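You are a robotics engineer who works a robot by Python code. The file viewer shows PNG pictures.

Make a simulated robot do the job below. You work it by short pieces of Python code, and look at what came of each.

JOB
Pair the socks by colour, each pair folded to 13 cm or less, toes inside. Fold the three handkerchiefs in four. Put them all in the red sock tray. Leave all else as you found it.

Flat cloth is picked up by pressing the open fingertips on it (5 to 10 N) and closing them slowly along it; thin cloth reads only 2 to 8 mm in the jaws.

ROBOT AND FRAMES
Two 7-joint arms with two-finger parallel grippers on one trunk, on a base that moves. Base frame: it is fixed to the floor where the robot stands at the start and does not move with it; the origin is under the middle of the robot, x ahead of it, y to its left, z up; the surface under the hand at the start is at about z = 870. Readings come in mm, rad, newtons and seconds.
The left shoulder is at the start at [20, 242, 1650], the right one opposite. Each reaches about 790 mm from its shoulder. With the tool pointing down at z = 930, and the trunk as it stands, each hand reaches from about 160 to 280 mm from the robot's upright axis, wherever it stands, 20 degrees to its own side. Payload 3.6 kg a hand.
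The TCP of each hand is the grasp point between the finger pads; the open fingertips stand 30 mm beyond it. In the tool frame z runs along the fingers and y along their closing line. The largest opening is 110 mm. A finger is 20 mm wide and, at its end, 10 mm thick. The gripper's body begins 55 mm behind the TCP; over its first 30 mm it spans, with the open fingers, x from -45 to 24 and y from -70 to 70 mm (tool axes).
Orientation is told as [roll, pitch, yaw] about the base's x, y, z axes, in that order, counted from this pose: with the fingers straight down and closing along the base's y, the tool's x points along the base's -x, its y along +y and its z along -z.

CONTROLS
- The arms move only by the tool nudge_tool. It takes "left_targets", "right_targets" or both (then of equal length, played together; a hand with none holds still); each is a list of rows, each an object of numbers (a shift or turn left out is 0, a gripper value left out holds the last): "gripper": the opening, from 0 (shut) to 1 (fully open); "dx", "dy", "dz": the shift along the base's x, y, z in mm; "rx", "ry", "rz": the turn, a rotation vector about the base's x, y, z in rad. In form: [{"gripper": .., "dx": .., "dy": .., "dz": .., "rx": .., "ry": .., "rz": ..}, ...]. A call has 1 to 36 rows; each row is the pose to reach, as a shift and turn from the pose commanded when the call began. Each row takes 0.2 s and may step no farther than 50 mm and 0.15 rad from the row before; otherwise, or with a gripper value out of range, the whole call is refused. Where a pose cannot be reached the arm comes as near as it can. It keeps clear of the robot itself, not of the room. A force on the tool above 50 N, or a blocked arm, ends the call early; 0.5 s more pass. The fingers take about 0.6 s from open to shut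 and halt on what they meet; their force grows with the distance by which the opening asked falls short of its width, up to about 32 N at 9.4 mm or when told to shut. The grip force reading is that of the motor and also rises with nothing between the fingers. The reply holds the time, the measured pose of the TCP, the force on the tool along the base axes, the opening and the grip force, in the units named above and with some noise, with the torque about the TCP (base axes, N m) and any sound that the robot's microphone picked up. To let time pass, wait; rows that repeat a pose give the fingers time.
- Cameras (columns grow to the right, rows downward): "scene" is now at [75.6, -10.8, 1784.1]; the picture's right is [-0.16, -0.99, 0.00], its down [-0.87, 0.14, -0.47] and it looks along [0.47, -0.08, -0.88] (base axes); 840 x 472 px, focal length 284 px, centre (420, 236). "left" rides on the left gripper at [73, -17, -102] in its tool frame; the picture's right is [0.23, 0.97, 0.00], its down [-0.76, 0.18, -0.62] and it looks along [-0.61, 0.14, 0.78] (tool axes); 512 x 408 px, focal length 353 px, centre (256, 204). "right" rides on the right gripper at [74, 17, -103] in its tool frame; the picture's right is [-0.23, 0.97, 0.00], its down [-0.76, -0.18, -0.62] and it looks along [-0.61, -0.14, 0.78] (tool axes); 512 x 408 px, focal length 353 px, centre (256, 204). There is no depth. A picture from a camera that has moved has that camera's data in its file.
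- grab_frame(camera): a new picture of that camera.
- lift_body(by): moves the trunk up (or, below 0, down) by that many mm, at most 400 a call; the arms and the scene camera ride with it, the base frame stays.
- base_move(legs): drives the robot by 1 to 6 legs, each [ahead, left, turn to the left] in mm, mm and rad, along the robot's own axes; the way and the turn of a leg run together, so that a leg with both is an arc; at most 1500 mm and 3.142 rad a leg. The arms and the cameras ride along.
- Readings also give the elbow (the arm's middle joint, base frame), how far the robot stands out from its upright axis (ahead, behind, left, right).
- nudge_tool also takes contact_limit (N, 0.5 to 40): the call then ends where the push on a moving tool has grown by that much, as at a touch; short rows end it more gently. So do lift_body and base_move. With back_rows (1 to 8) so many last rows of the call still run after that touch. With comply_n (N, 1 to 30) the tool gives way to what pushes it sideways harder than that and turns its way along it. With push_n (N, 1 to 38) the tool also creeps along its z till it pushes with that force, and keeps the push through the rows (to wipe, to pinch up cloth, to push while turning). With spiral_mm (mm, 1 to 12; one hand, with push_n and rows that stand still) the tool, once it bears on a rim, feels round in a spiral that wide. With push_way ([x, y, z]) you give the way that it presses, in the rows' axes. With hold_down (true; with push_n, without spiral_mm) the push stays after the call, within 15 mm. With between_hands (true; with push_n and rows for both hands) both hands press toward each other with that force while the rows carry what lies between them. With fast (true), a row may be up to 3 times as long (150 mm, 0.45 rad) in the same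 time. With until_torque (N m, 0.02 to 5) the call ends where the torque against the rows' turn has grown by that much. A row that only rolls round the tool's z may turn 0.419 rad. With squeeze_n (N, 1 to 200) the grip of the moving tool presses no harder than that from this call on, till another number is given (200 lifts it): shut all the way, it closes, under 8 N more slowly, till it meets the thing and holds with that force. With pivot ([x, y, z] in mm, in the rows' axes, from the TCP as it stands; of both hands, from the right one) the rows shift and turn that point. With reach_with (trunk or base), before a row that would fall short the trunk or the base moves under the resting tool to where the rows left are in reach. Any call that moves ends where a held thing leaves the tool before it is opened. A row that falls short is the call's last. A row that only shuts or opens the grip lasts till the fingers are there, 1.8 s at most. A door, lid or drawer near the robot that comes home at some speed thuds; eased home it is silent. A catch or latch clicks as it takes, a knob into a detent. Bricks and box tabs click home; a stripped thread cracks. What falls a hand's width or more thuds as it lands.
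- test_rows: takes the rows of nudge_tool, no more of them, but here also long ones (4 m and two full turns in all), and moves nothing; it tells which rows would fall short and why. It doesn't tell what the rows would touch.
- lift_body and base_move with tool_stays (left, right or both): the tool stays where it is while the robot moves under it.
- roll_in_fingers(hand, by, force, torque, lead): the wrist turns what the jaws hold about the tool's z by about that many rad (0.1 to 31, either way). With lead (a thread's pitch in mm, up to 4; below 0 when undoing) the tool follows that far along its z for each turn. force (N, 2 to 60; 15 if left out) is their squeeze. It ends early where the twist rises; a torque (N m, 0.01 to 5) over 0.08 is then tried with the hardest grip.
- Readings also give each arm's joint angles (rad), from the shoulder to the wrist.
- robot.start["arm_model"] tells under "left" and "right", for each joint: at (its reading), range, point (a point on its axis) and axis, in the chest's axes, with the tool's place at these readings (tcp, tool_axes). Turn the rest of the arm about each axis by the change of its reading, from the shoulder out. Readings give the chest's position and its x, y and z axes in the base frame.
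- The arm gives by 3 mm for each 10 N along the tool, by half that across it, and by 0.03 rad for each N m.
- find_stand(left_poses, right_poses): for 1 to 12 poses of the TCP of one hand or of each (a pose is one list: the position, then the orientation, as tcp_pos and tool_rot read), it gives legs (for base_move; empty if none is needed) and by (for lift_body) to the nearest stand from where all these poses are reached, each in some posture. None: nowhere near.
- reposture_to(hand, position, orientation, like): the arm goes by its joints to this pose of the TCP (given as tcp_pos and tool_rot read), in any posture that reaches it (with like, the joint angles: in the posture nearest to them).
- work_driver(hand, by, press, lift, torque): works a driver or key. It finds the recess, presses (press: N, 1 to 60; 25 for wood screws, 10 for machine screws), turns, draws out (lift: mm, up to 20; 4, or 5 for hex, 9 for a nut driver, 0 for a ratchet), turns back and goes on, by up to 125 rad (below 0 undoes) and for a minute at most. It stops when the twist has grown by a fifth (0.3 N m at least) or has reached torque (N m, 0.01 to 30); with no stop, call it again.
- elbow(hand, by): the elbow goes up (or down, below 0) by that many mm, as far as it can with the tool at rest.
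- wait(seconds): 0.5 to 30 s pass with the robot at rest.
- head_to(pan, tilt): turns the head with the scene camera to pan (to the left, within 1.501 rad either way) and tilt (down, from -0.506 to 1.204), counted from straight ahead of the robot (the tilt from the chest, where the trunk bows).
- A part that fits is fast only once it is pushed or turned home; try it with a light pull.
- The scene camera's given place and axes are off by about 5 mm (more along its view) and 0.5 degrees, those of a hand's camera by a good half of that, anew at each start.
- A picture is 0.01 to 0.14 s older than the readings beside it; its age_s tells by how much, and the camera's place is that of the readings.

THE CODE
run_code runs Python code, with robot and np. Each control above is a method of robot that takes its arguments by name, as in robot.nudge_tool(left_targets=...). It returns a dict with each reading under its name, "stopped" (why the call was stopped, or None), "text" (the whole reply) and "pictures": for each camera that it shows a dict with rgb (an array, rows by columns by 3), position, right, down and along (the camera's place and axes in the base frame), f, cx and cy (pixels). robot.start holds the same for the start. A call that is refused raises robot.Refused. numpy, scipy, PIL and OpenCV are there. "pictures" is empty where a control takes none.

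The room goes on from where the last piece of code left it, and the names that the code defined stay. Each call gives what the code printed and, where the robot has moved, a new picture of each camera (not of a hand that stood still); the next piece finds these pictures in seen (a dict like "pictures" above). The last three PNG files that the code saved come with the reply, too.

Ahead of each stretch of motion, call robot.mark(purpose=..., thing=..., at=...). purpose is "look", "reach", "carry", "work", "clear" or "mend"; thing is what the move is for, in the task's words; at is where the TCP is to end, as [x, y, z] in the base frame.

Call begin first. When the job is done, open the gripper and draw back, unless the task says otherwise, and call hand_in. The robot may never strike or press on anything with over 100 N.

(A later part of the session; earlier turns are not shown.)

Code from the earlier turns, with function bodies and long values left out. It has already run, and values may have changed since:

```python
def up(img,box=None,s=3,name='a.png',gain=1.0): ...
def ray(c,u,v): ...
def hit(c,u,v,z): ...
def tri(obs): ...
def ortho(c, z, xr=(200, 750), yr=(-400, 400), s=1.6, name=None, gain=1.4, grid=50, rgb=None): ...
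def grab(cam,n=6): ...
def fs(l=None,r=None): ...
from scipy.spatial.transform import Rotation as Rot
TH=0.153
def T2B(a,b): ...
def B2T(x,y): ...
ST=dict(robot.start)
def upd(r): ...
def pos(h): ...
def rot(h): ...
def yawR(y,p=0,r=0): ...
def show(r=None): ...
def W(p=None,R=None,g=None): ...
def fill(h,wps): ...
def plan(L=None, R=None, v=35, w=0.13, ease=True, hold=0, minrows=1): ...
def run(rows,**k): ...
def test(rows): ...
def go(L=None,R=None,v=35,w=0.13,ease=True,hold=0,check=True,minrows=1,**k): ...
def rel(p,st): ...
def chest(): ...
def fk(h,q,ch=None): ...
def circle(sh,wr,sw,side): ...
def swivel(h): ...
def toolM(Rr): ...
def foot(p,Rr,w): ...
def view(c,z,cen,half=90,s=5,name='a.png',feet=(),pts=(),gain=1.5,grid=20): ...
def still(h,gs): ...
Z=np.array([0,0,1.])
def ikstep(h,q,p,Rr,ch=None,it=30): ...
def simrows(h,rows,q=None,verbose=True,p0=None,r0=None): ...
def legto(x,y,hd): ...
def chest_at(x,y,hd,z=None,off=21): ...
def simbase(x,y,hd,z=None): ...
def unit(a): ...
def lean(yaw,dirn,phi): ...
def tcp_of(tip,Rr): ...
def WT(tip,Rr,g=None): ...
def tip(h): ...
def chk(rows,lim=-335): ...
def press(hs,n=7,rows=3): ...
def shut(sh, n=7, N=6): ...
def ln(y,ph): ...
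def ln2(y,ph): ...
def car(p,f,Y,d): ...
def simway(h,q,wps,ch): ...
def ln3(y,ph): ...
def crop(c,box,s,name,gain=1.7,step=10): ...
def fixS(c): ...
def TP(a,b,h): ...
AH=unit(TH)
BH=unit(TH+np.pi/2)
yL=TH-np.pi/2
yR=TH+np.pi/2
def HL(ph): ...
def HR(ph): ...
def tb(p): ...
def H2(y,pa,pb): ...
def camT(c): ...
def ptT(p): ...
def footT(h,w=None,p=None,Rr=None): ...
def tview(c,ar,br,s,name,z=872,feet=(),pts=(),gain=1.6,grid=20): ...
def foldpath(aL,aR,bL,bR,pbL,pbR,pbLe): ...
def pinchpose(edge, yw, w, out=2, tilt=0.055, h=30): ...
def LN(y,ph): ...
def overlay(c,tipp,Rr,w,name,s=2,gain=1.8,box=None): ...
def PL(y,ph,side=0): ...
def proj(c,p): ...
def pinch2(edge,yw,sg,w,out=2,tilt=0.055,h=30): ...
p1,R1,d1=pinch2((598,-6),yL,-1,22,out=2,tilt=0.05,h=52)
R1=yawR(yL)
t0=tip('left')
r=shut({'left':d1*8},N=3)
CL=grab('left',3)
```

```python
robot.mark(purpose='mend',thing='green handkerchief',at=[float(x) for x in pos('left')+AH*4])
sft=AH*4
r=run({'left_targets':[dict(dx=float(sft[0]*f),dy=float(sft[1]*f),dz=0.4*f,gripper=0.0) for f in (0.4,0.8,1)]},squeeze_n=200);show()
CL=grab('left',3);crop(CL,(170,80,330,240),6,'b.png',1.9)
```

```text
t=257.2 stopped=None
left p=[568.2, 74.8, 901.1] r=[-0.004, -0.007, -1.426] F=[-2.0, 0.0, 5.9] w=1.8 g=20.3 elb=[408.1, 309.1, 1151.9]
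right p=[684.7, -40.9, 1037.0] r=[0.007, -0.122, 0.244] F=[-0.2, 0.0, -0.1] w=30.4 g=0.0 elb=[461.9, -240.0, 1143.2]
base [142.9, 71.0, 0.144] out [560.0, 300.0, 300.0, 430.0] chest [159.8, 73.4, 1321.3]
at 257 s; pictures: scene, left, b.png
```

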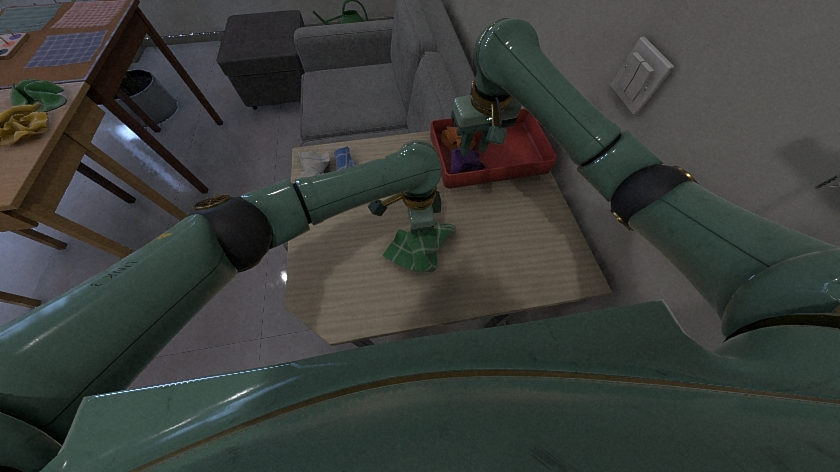

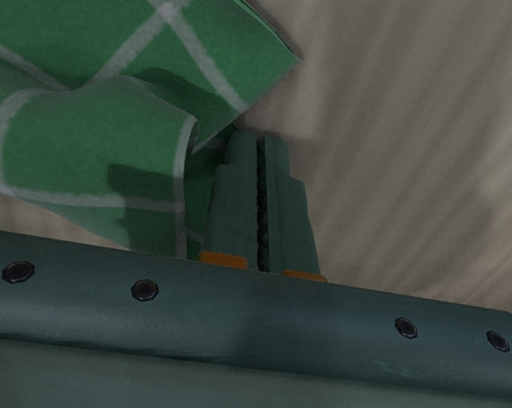

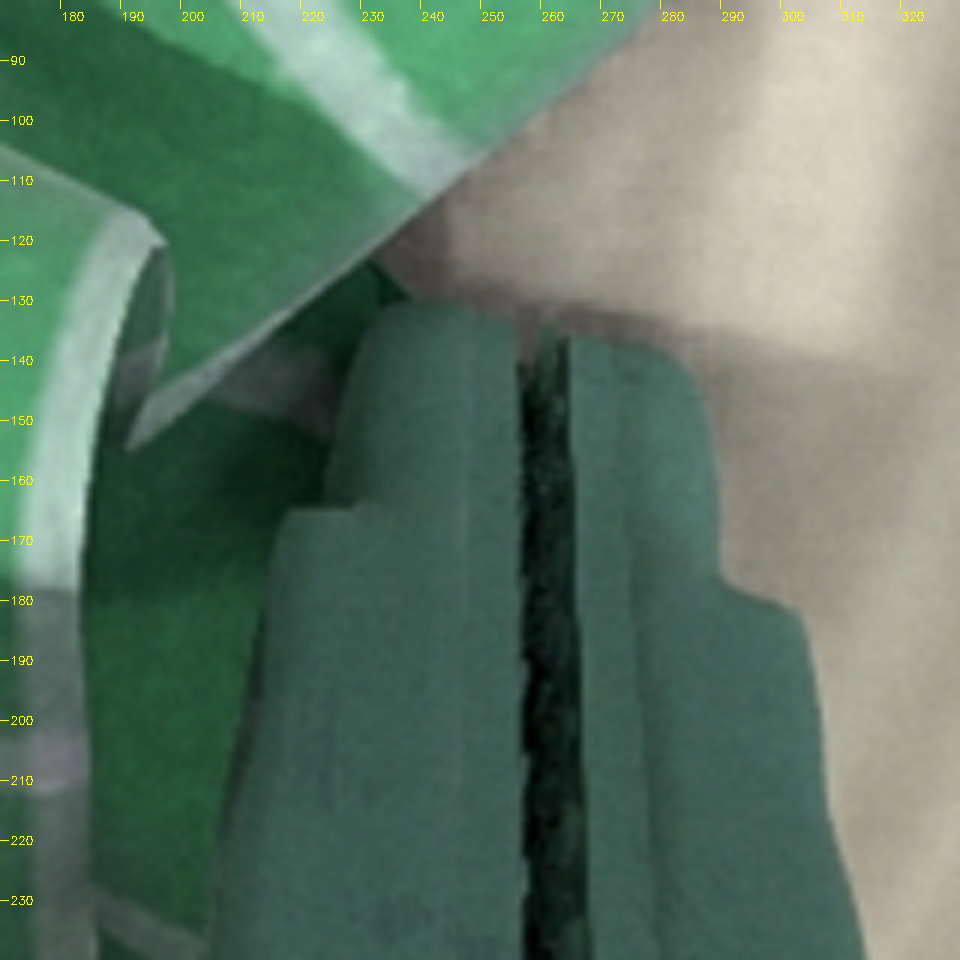

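```python
wp=[WT(TP(590,-8,25),yawR(yL)),WT(TP(600,25,130),H2(yL,0,-0.05)),WT(TP(595,110,270),H2(yL,0.05,-0.2)),WT(TP(585,185,330),H2(yL,0.1,-0.3))]
rows=plan(L=wp,v=[18,35,40,40]);print(len(rows['left_targets']))
if chk(rows):
    robot.mark(purpose='carry',thing='green handkerchief',at=[float(x) for x in wp[-1][0]])
    r=run(rows);show()
    S=fixS(grab('scene',5));CL=grab('left',3)
    crop(S,(250,90,470,300),4.5,'a.png',1.8)
    up(CL['rgb'],None,2,'b.png',1.6)
```

```text
13
t=260.3 stopped=None
left p=[546.2, 281.1, 1228.5] r=[0.098, -0.297, -1.414] F=[-0.6, 0.3, 0.2] w=1.8 g=19.7 elb=[355.0, 547.0, 1304.0]
right p=[685.3, -40.7, 1036.6] r=[0.007, -0.121, 0.244] F=[-0.3, -0.1, -0.2] w=30.4 g=0.0 elb=[461.9, -239.9, 1143.8]
base [142.9, 70.9, 0.144] out [560.0, 300.0, 510.0, 430.0] chest [160.7, 73.6, 1321.6]
at 261 s; pictures: scene, left, a.png, b.png
```

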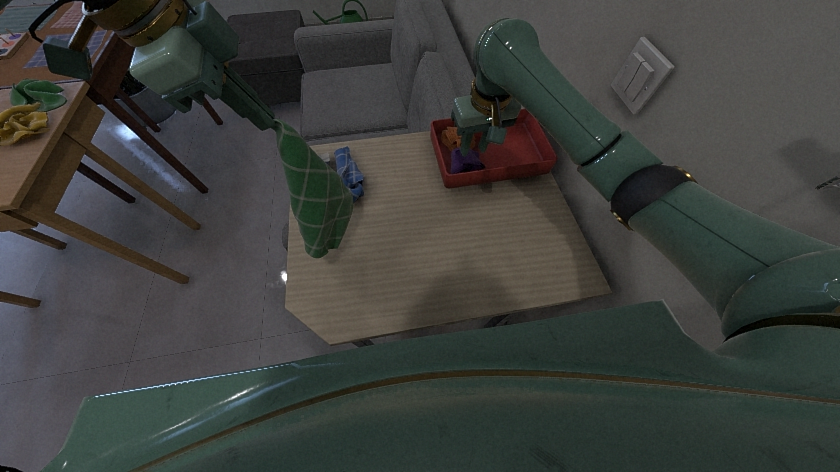

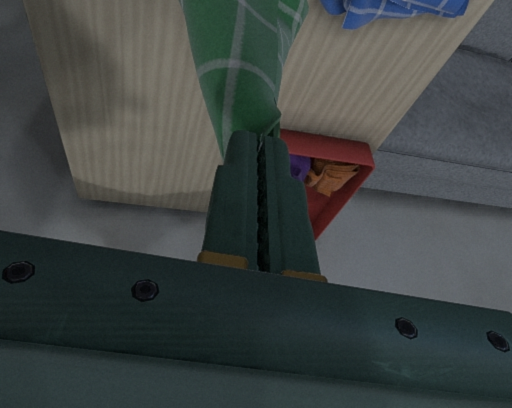

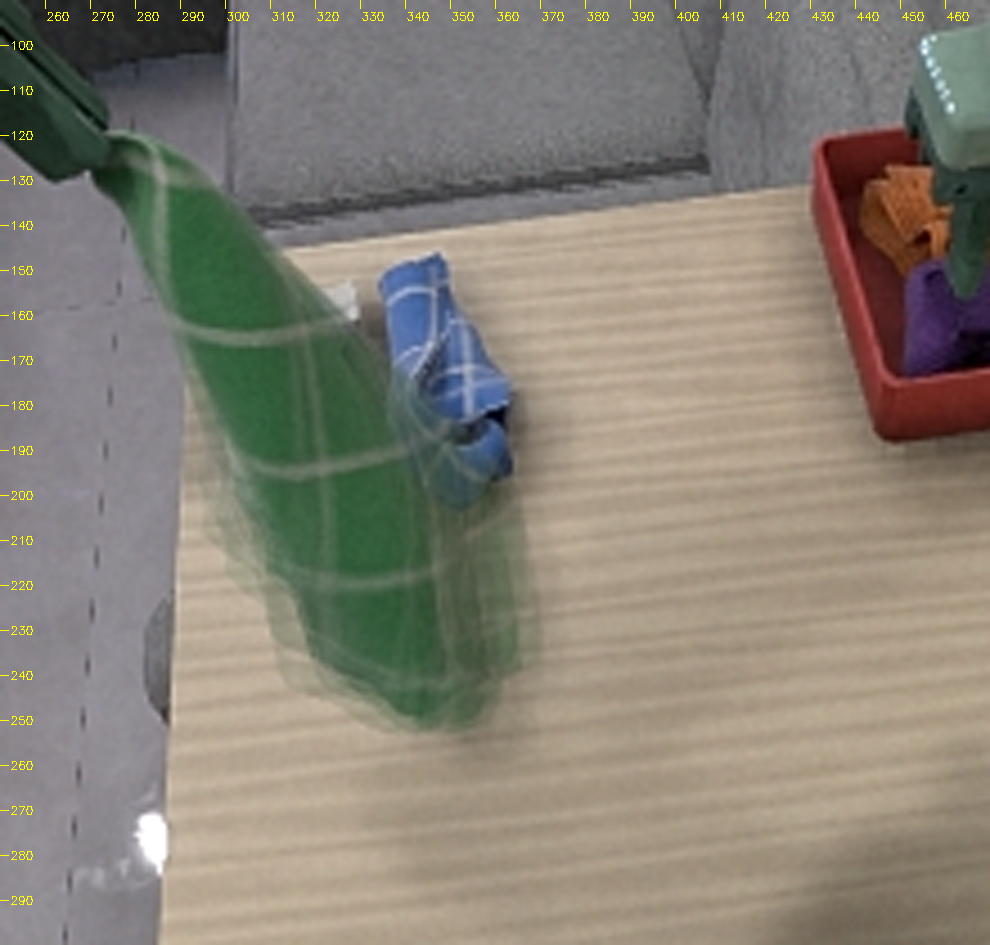

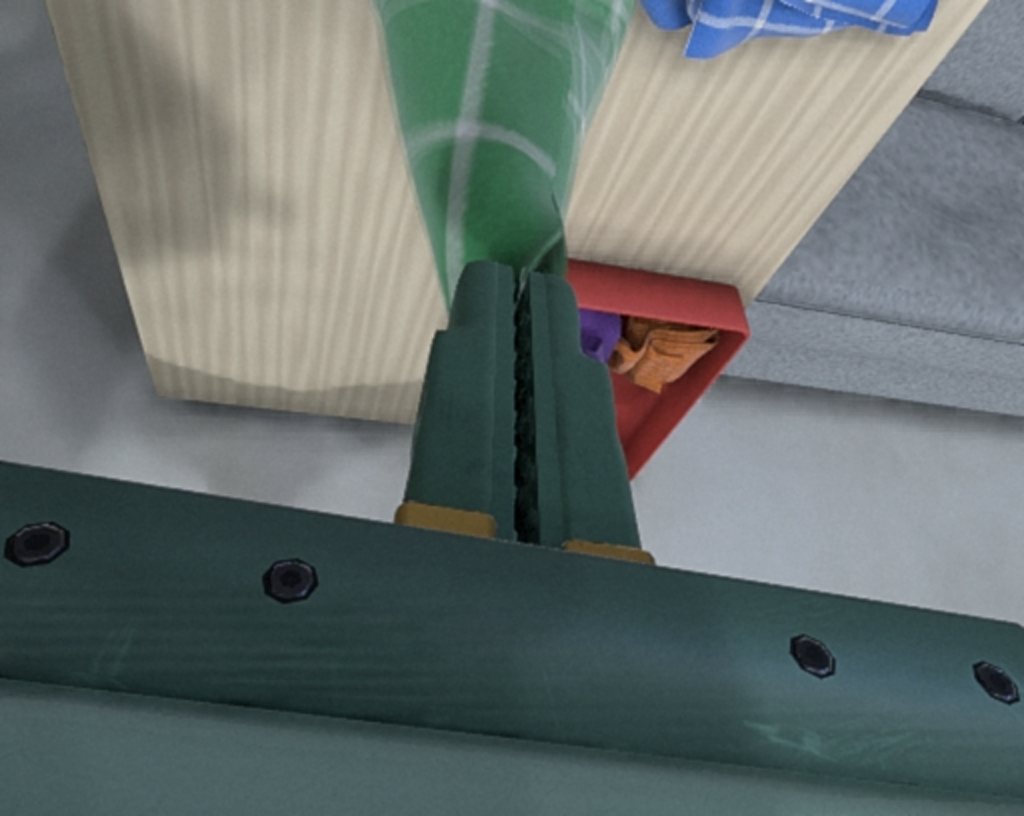

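```python
for i in range(12): S=grab('scene',1)
S1=fixS(grab('scene',2));CL=grab('left',2)
crop(S1,(260,105,390,275),6,'a.png',2.0)
up(CL['rgb'],None,2,'b.png',1.6)
wp=[WT(TP(650,-70,135),H2(0.9,0.1,0.45),32),WT(TP(625,40,130),H2(yR,0.1,0.95),32)]
rows=plan(R=wp,v=40);print(len(rows['right_targets']),chk(rows),swivel('right'))
```

```text
right pred elbow end [ 375. -183. 1052.] min b -308 max err 0.0 q [ 0.49  0.17 -0.38  1.6   1.64 -1.68 -0.53]
14 True (46, 1)
at 267 s; pictures: scene, a.png, b.png
```

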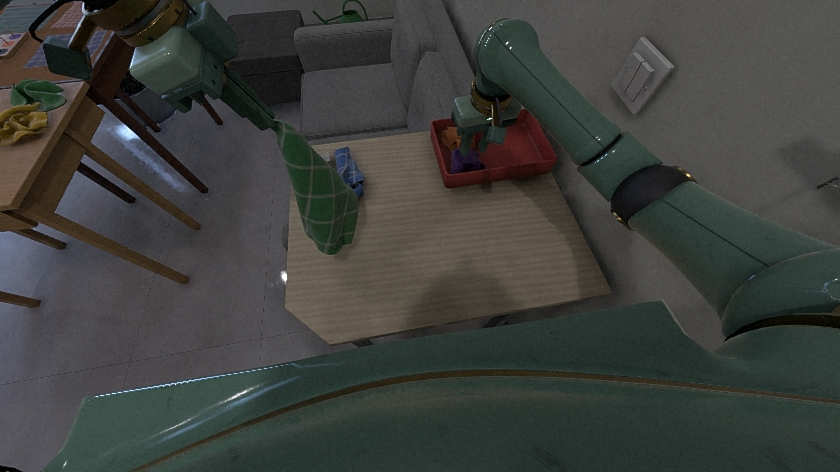

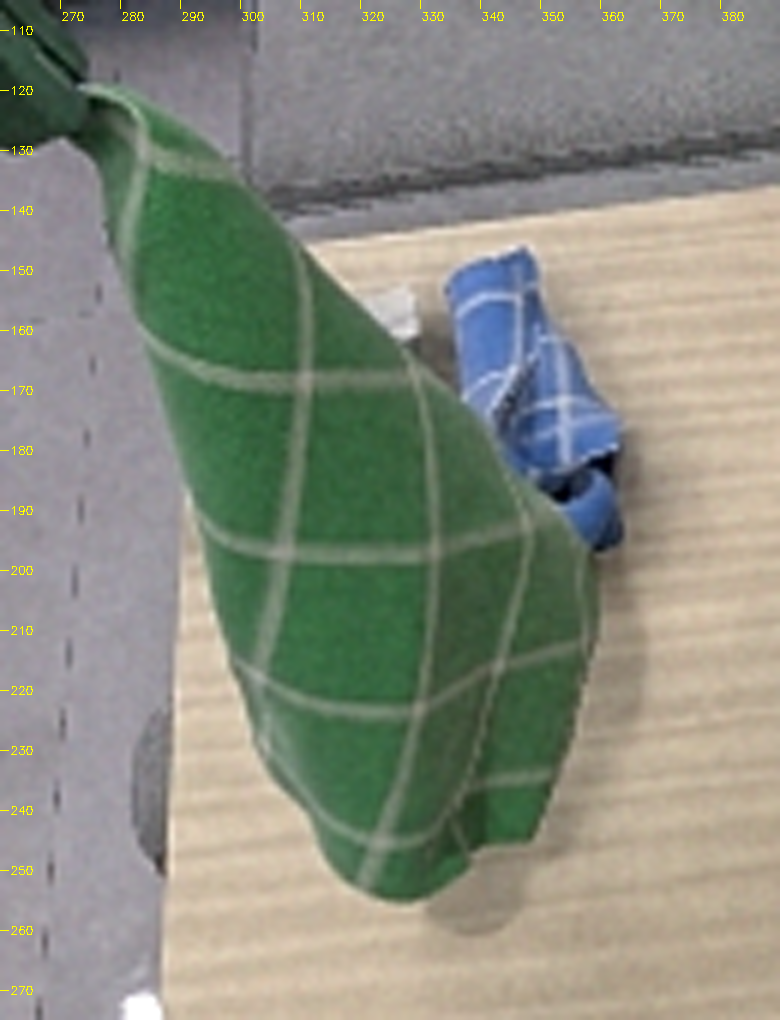

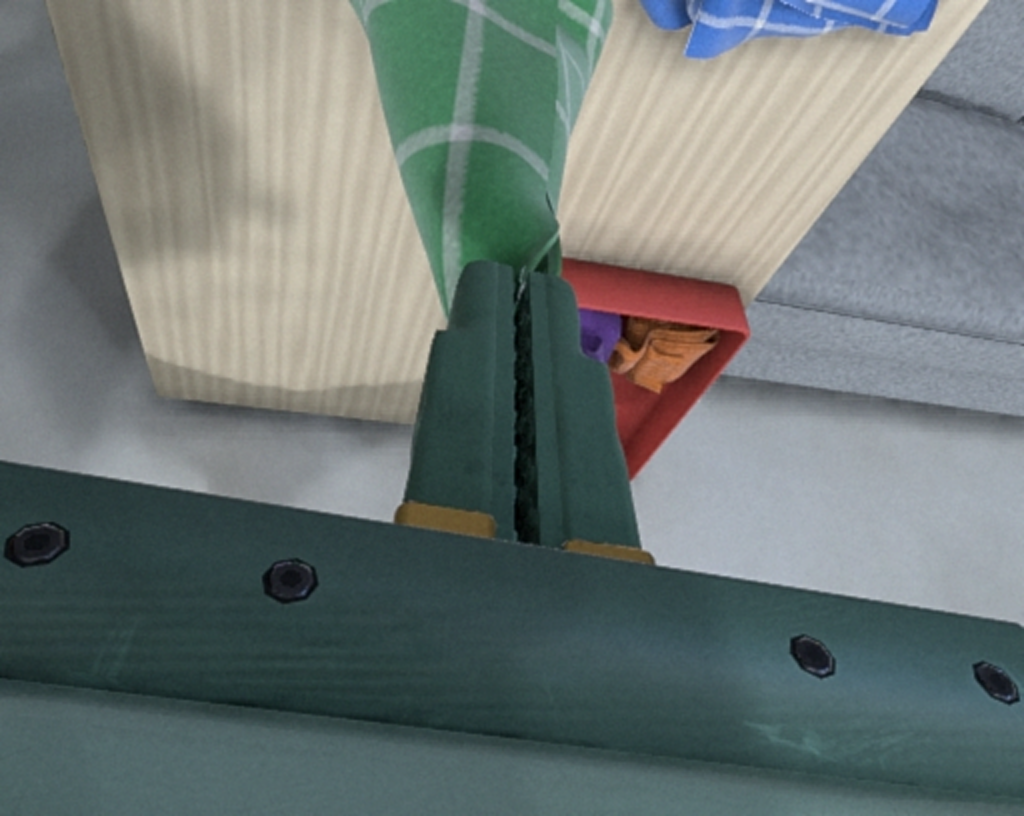

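```python
wpR=[WT(TP(660,-65,135),H2(0.95,0.05,0.45),32),WT(TP(645,45,125),lean(yR+0.2,unit(yR+0.2+np.pi),0.95),32)]
wpL=[WT(TP(585,185,315),H2(yL,0.1,-0.3)),WT(TP(585,185,302),H2(yL,0.1,-0.3))]
rows=plan(L=wpL,R=wpR,v=40,w=0.14);print(len(rows['right_targets']))
if chk(rows):
    robot.mark(purpose='reach',thing='green handkerchief',at=[float(x) for x in wpR[-1][0]])
    r=run(rows);show()
    S=fixS(grab('scene',4));CR=grab('right',4)
    crop(S,(270,115,420,285),6,'a.png',2.0)
    up(CR['rgb'],None,2,'b.png',1.6)
```

```text
15
right pred elbow end [ 431. -144. 1093.] min b -306 max err 0.0 q [ 0.72  0.08 -0.36  1.16  1.87 -1.97 -0.7 ]
t=270.3 stopped=None
left p=[545.8, 280.0, 1201.8] r=[0.107, -0.297, -1.415] F=[-0.1, 0.2, 0.5] w=1.8 g=20.1 elb=[351.0, 548.0, 1286.1]
right p=[638.7, 119.3, 1015.1] r=[-0.009, -0.951, 1.934] F=[-0.6, 0.2, -0.4] w=30.4 g=0.0 elb=[430.1, -145.0, 1093.0]
base [142.9, 71.0, 0.144] out [590.0, 300.0, 510.0, 320.0] chest [160.6, 73.5, 1321.3]
at 270 s; pictures: scene, right, left, a.png, b.png
```

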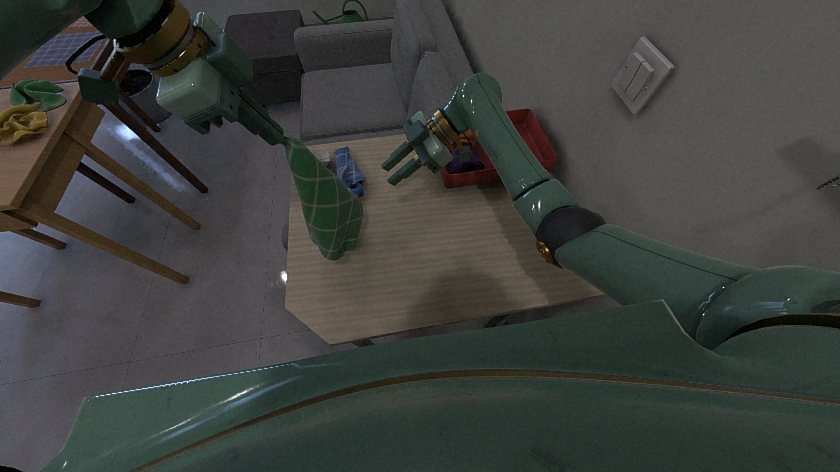

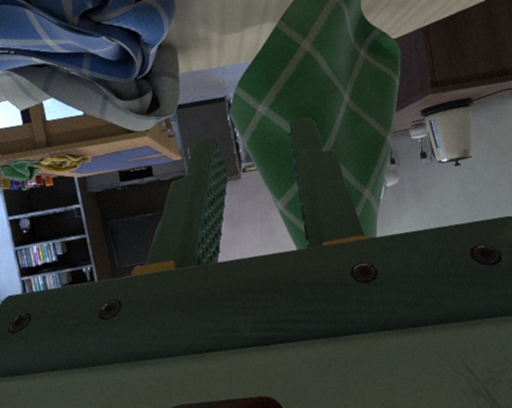

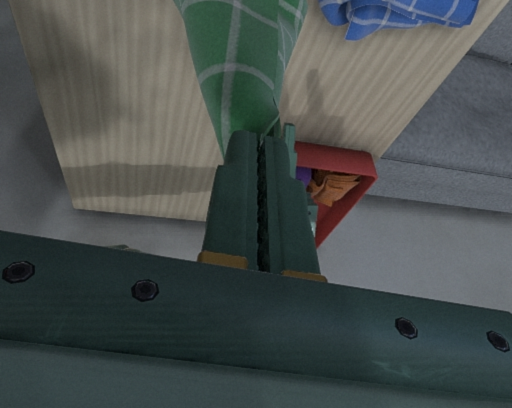

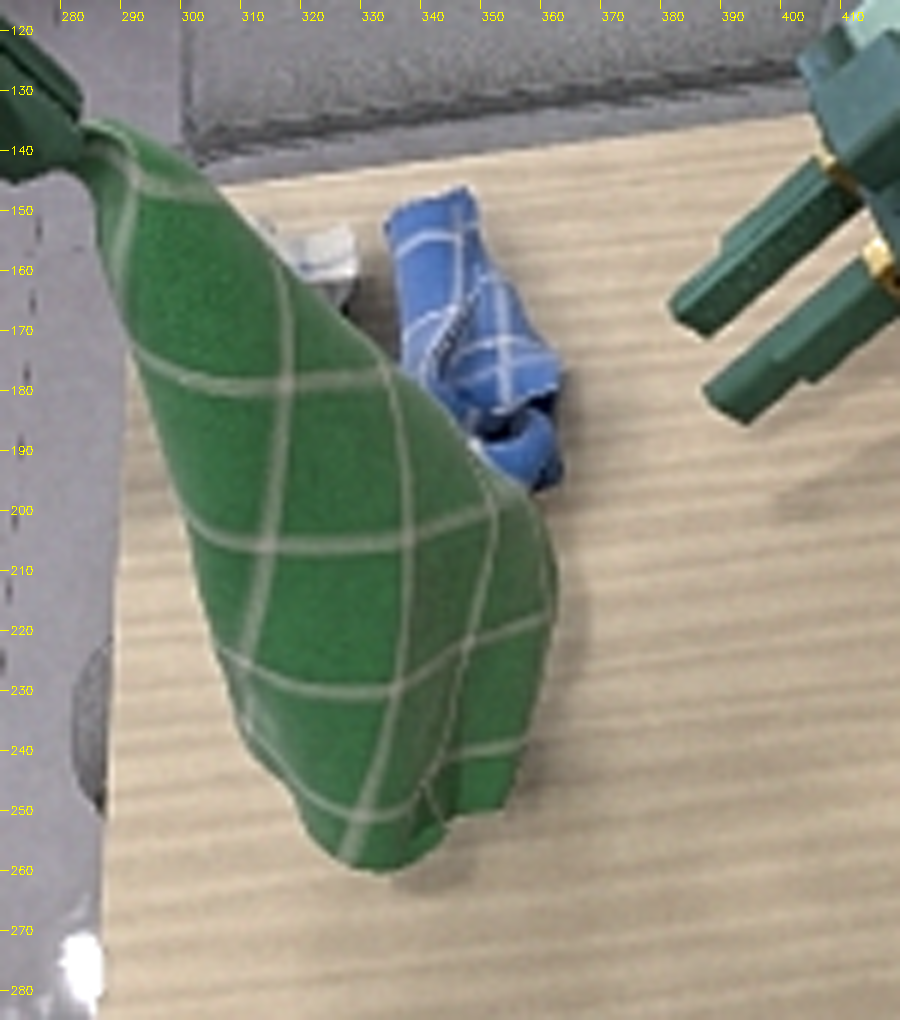

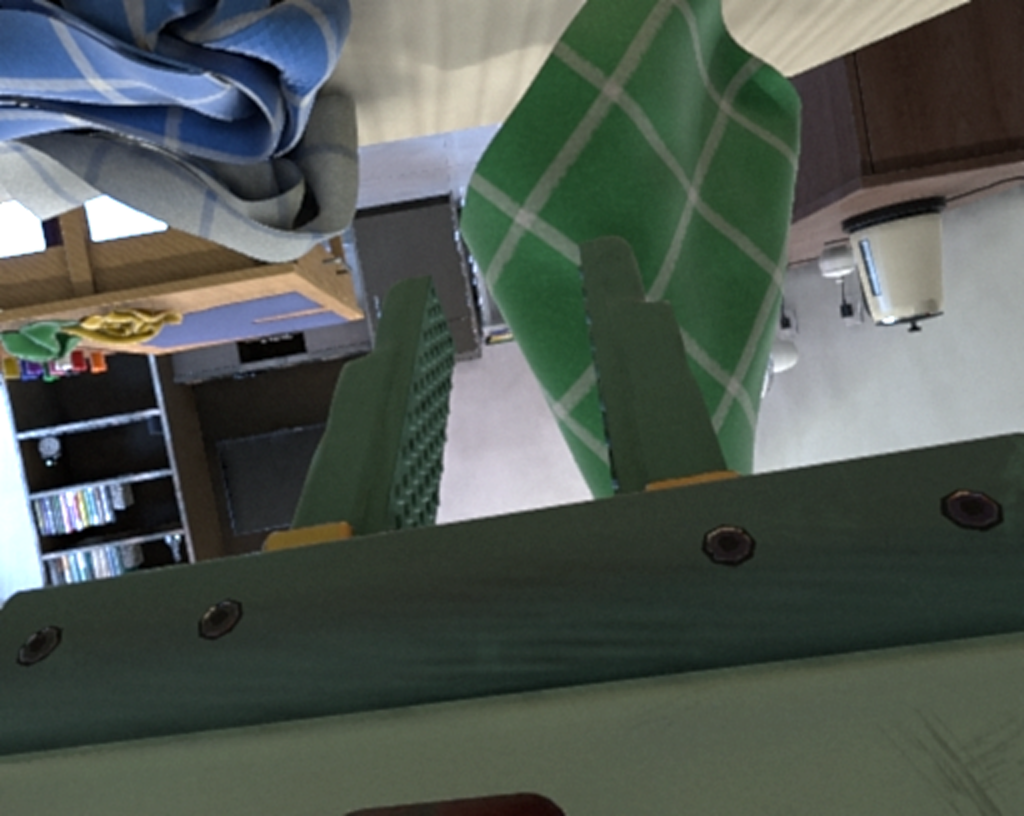

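```python
RL0=H2(yL,0.1,-0.3)
def RZ(a): return Rot.from_rotvec([0,0,a])
wpL=[WT(TP(595,180,312),RZ(0.7)*RL0),WT(TP(605,175,312),RZ(1.6)*RL0),WT(TP(610,170,300),RZ(2.3)*RL0)]
wpR=[WT(TP(615,35,125),PL(1.6,0.95)),WT(TP(570,45,120),PL(1.25,0.95)),WT(TP(535,65,115),PL(1.0,0.95))]
rows=plan(L=wpL,R=wpR,v=40,w=0.14);print(len(rows['right_targets']))
ok=chk(rows);simrows('left',rows)
if ok:
    robot.mark(purpose='reach',thing='green handkerchief',at=[float(x) for x in wpR[-1][0]])
    r=run(rows);show()
    S=fixS(grab('scene',4));CR=grab('right',4)
    crop(S,(270,105,420,275),6,'a.png',2.0)
    up(CR['rgb'][::-1,::-1],None,2,'b.png',1.6)
```

```text
18
right pred elbow end [ 183. -130. 1011.] min b -229 max err 0.0 q [-0.12 -0.08 -0.41  2.17  0.71 -1.42 -0.1 ]
left pred elbow end [ 410.  445. 1424.] min b 378 max err 0.0 q [ 2.    0.38 -1.84  1.75  2.32 -1.98  2.71]
t=274.5 stopped=None
left p=[573.6, 252.6, 1201.4] r=[0.094, -0.305, 0.88] F=[-0.2, 0.8, 0.0] w=1.8 g=19.2 elb=[408.7, 446.2, 1426.2]
right p=[506.3, 125.3, 1004.3] r=[0.007, -0.948, 0.993] F=[-0.5, 0.2, -0.9] w=30.4 g=0.0 elb=[191.9, -142.9, 1009.0]
base [142.9, 70.9, 0.144] out [500.0, 300.0, 400.0, 300.0] chest [160.4, 73.5, 1321.6]
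at 275 s; pictures: scene, right, left, a.png, b.png
```

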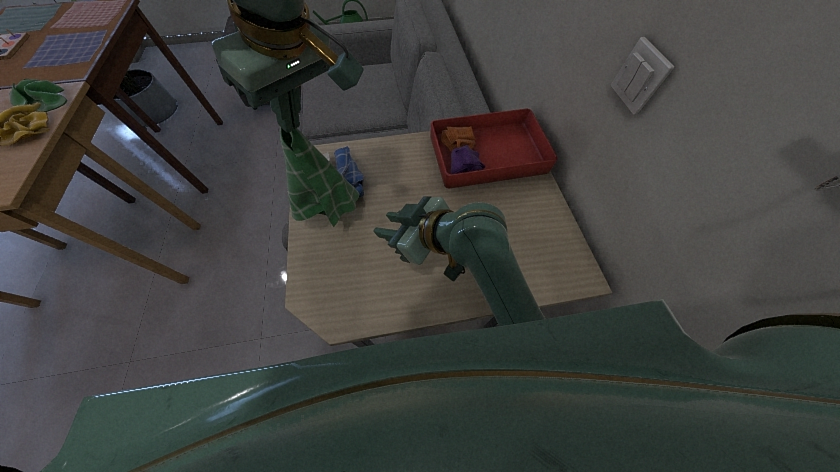

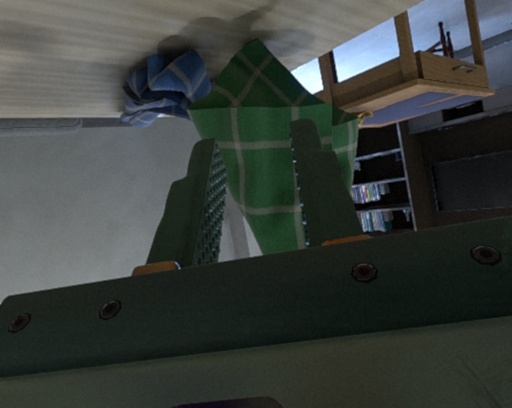

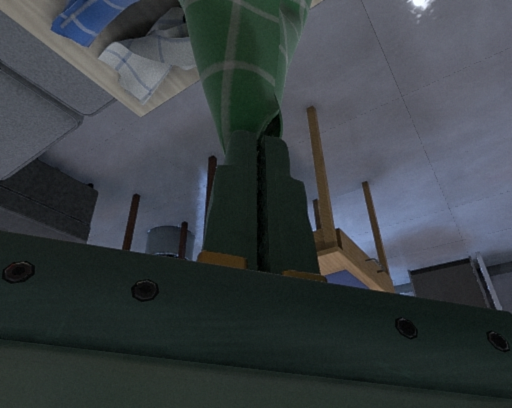

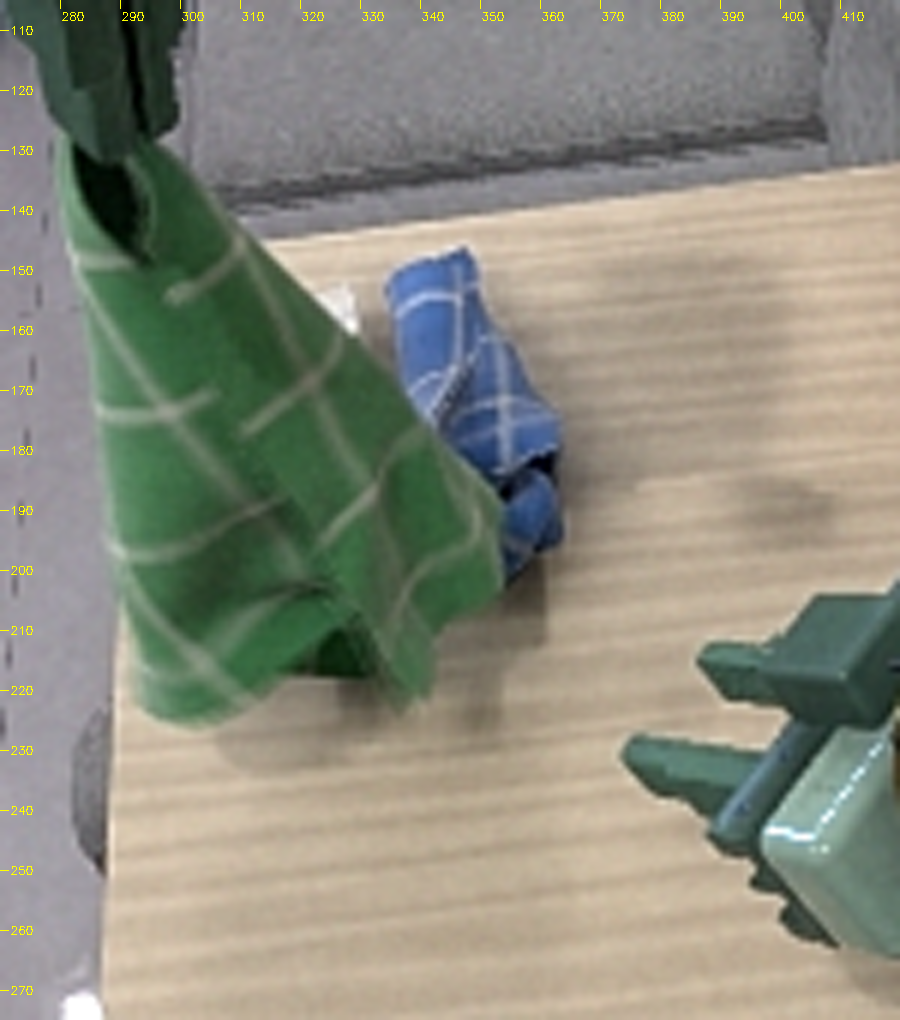

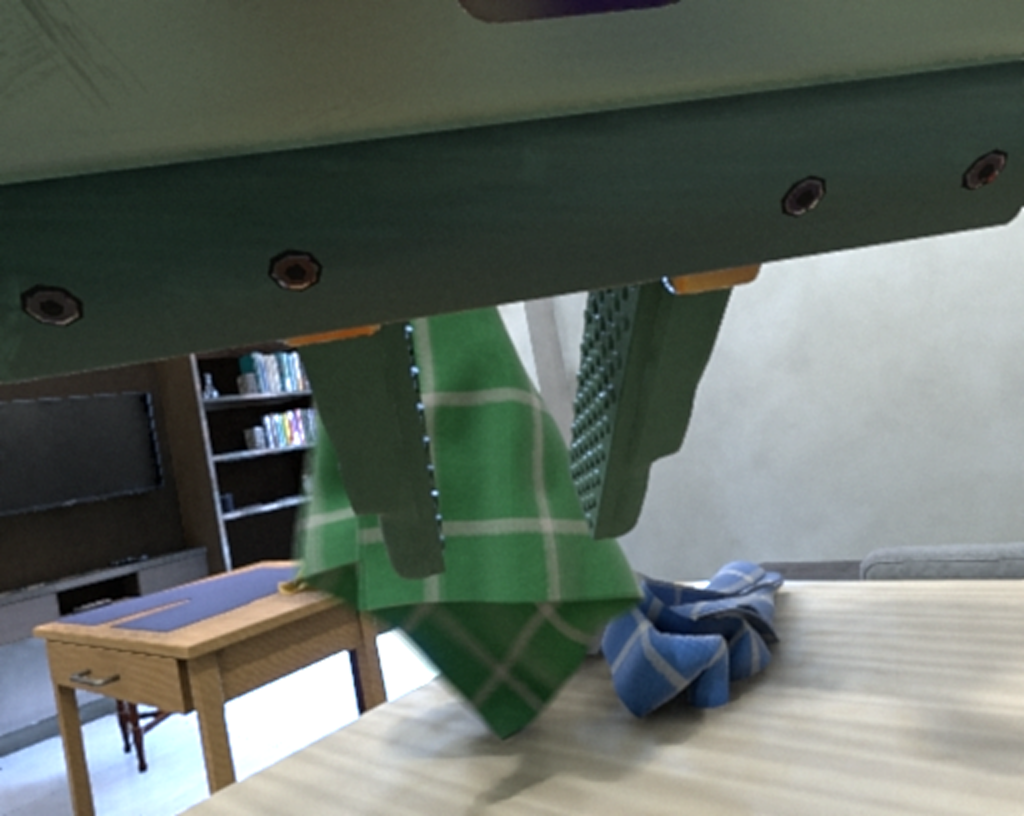

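```python
show()
S=fixS(grab('scene',4));CR=grab('right',4)
crop(S,(280,160,370,245),11,'a.png',2.0,step=5)
crop(CR,(170,20,390,260),4.5,'b.png',2.2,step=10)
```

```text
t=274.5 stopped=None
left p=[573.6, 252.6, 1201.4] r=[0.094, -0.305, 0.88] F=[-0.2, 0.8, 0.0] w=1.8 g=19.2 elb=[408.7, 446.2, 1426.2]
right p=[506.3, 125.3, 1004.3] r=[0.007, -0.948, 0.993] F=[-0.5, 0.2, -0.9] w=30.4 g=0.0 elb=[191.9, -142.9, 1009.0]
base [142.9, 70.9, 0.144] out [500.0, 300.0, 400.0, 300.0] chest [160.4, 73.5, 1321.6]
at 276 s; pictures: a.png, b.png
```

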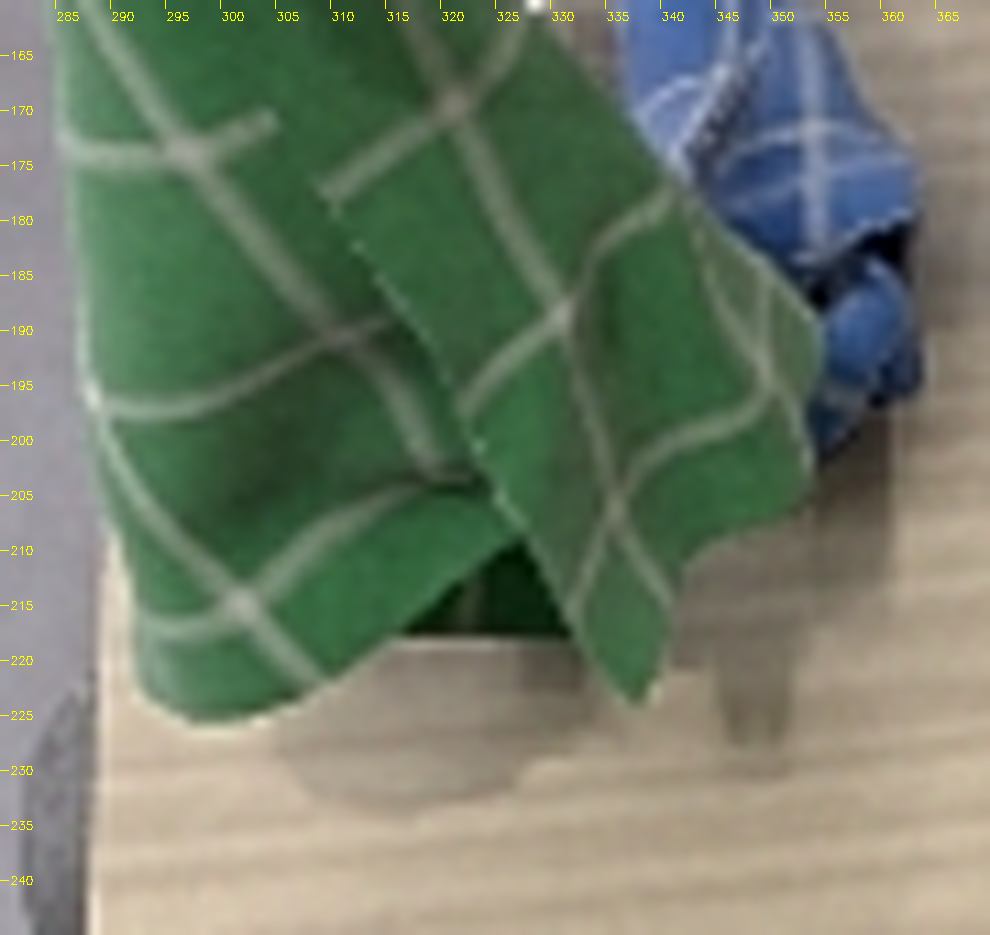

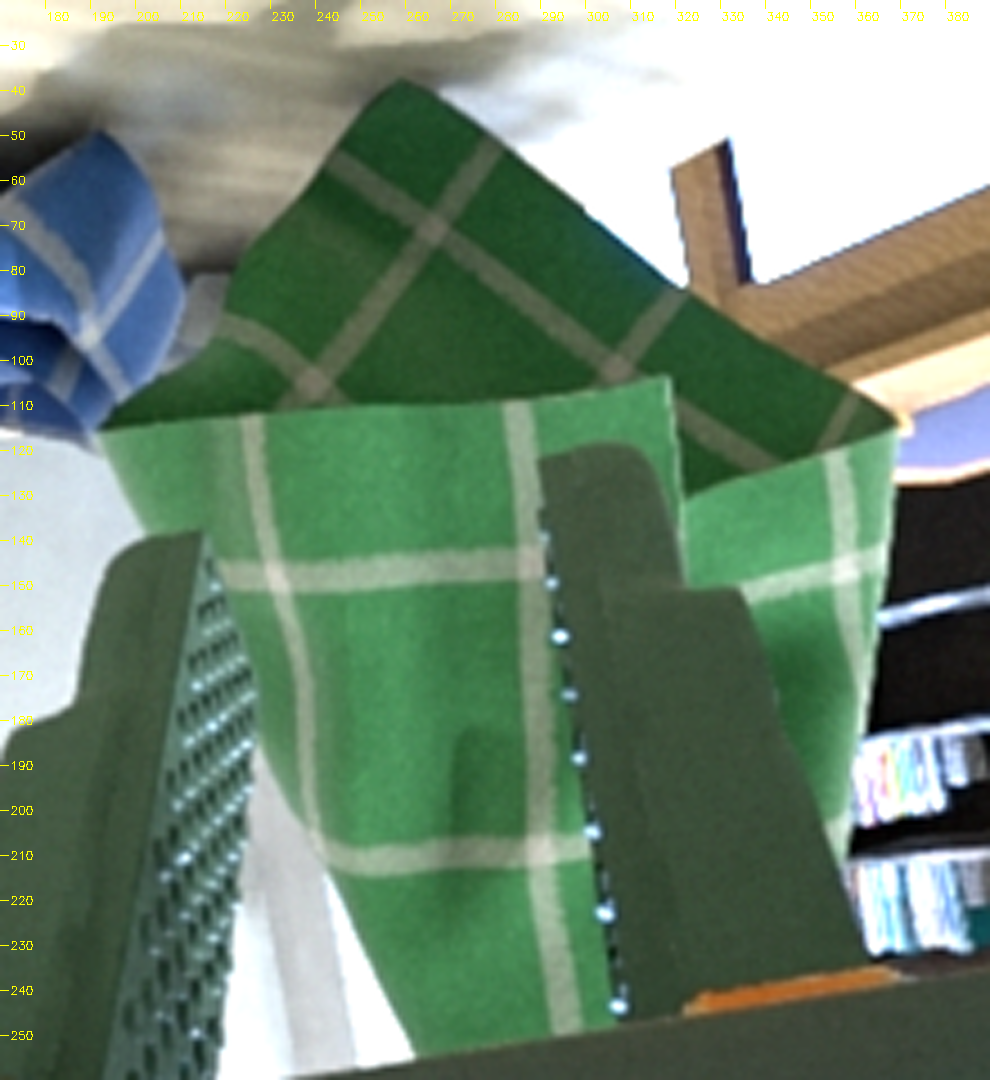

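```python
obs={'corner':((338,224),(318.5,103.5)),'24,240':((341,215),(285,109)),'24,216':((336,206),(287,145)),'72,216':((350,194.5),(231.5,148)),'72,240':((353.7,202),(226,112.5)),'24,168':((331,188.7),(290,209)),'L1side':((302,214.8),(358,146))}
for k,o in obs.items():
    p,e=tri([(S,o[0][0]-.5,o[0][1]-.5),(CR,o[1][0]-.5,o[1][1]-.5)]);print(k,tb(p),e)
print(tb(tip('left')),tb(tip('right')),ST['left_joint angles'],ST['right_joint angles'])
print(tb(hit(CR,260,37,874)))
```

```text
corner [570. 158.  83.] [np.float64(0.2), np.float64(0.2)]
24,240 [594. 151.  79.] [np.float64(0.2), np.float64(0.2)]
24,216 [601. 155. 103.] [np.float64(0.6), np.float64(0.6)]
72,216 [630. 127.  97.] [np.float64(0.5), np.float64(0.5)]
72,240 [628. 125.  72.] [np.float64(0.4), np.float64(0.4)]
24,168 [608. 152. 150.] [np.float64(0.3), np.float64(0.3)]
L1side [585. 220. 112.] [np.float64(0.3), np.float64(0.3)]
[610. 170. 301.] [536.  65. 115.] [2.009, 0.38, -1.848, 1.758, 2.316, -1.965, 2.704] [-0.096, -0.033, -0.436, 2.173, 0.707, -1.405, -0.045]
[641. 189.   2.]
at 276 s; pictures: none, as the robot has not moved
```

```python
RLc=rot('left');tl=tip('left')
c0=TP(570,158,83)-tl
def trial(a,b,dy,az,ph):
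    RLn=RZ(dy)*RLc;tn=TP(a,b,300)
    c=tn+RZ(dy).apply(c0)
    Rr=PL(TH+az,ph);z=toolM(Rr)[:,2]
    wl=[WT(tn,RLn),WT(tn,RLn)];wr=[WT(c-z*35+Z*8,Rr,34),WT(c+z*18+Z*8,Rr,34)]
    rows=plan(L=wl,R=wr,v=40);t=test(rows)
    ql,_=simrows('left',rows,verbose=False);qr,mb=simrows('right',rows,verbose=False)
    print((a,b,dy,az,ph),'short' in t and t[:200],np.round(ql,2),np.round(qr,2),tb(fk('right',qr)[2][3]))
for args in [(610,170,0.2,0.25,1.1),(610,170,0.2,0.1,1.2),(650,80,0.0,0.1,1.2),(650,80,0.1,0.15,1.2),(640,110,0.1,0.2,1.2)]: trial(*args)
```

```text
(610, 170, 0.2, 0.25, 1.1) False [ 2.04  0.34 -1.91  1.69  2.39 -1.96  2.85] [-0.14 -0.4  -0.64  1.64 -0.67 -0.78  0.69] [158. -56. 169.]
(610, 170, 0.2, 0.1, 1.2) False [ 2.04  0.34 -1.91  1.69  2.39 -1.96  2.85] [-0.12 -0.4  -0.7   1.52 -1.07 -0.82  1.16] [163. -54. 169.]
(650, 80, 0.0, 0.1, 1.2) False [ 1.94  0.07 -1.82  1.35  2.35 -2.    2.63] [-0.16 -0.4  -0.44  1.69 -0.78 -0.59  0.67] [154. -60. 167.]
(650, 80, 0.1, 0.15, 1.2) False [ 1.95  0.04 -1.85  1.3   2.39 -2.    2.7 ] [-0.17 -0.4  -0.4   1.72 -0.62 -0.55  0.47] [152. -61. 167.]
(640, 110, 0.1, 0.2, 1.2) False [ 1.98  0.15 -1.86  1.45  2.38 -1.98  2.73] [-0.17 -0.4  -0.46  1.69 -0.66 -0.55  0.51] [151. -60. 168.]
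at 276 s; pictures: scene
```

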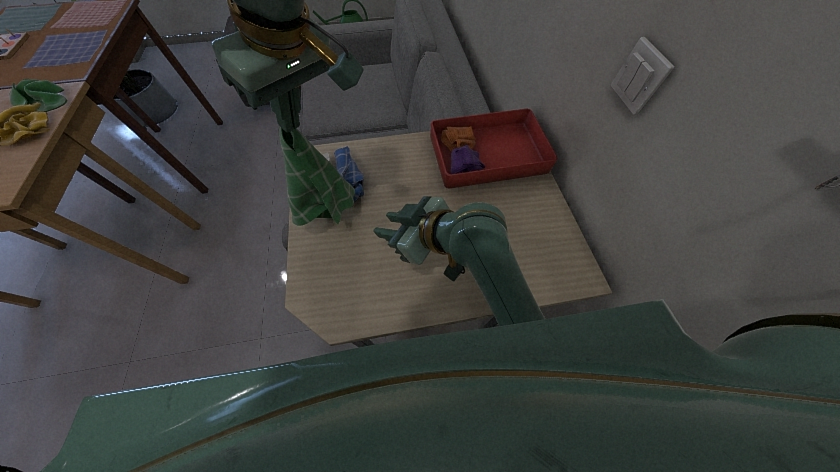

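```python
dy=0.28;tn=TP(655,65,299);RLn=RZ(dy)*RLc;c=tn+RZ(dy).apply(c0);print(tb(c))
Rr=PL(TH+0.28,1.15);z=toolM(Rr)[:,2]
wl=[WT(TP(630,120,311),RZ(dy/2)*RLc),WT(tn+Z*6,RLn),WT(tn,RLn)]
wr=[WT(TP(525,40,118),PL(0.75,1.02),34),WT(c-z*75+Z*6,PL(TH+0.32,1.12),36),WT(c-z*50+Z*6,Rr,36)]
rows=plan(L=wl,R=wr,v=25,w=0.12);print(len(rows['right_targets']));simrows('left',rows)
if chk(rows):
    robot.mark(purpose='reach',thing='green handkerchief',at=[float(x) for x in wr[-1][0]])
    r=run(rows);show()
    S=fixS(grab('scene',3));S=fixS(grab('scene',3));CR=grab('right',3)
    crop(S,(330,110,450,240),7.5,'a.png',2.0,step=10)
    crop(CR,(120,0,420,260),3.5,'b.png',1.8,step=20)
```

```text
[620.  42.  81.]
7
left pred elbow end [ 443.  314. 1414.] min b 243 max err 0.0 q [ 1.96 -0.06 -1.91  1.14  2.49 -2.02  2.81]
right pred elbow end [ 114.  -72. 1038.] min b -167 max err 0.0 q [-0.34 -0.31 -0.39  2.06 -0.07 -0.73  0.02]
t=278.6 stopped=None
left p=[635.7, 154.3, 1198.3] r=[0.098, -0.302, 1.162] F=[-0.3, 0.2, 0.5] w=1.8 g=19.6 elb=[442.9, 313.9, 1415.1]
right p=[539.8, 105.9, 991.9] r=[0.0, -1.149, 0.436] F=[-1.1, 0.2, -0.7] w=36.3 g=0.1 elb=[164.0, -149.1, 1012.0]
base [142.9, 71.0, 0.144] out [560.0, 300.0, 300.0, 300.0] chest [160.6, 73.4, 1321.8]
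at 280 s; pictures: scene, right, left, a.png, b.png
```

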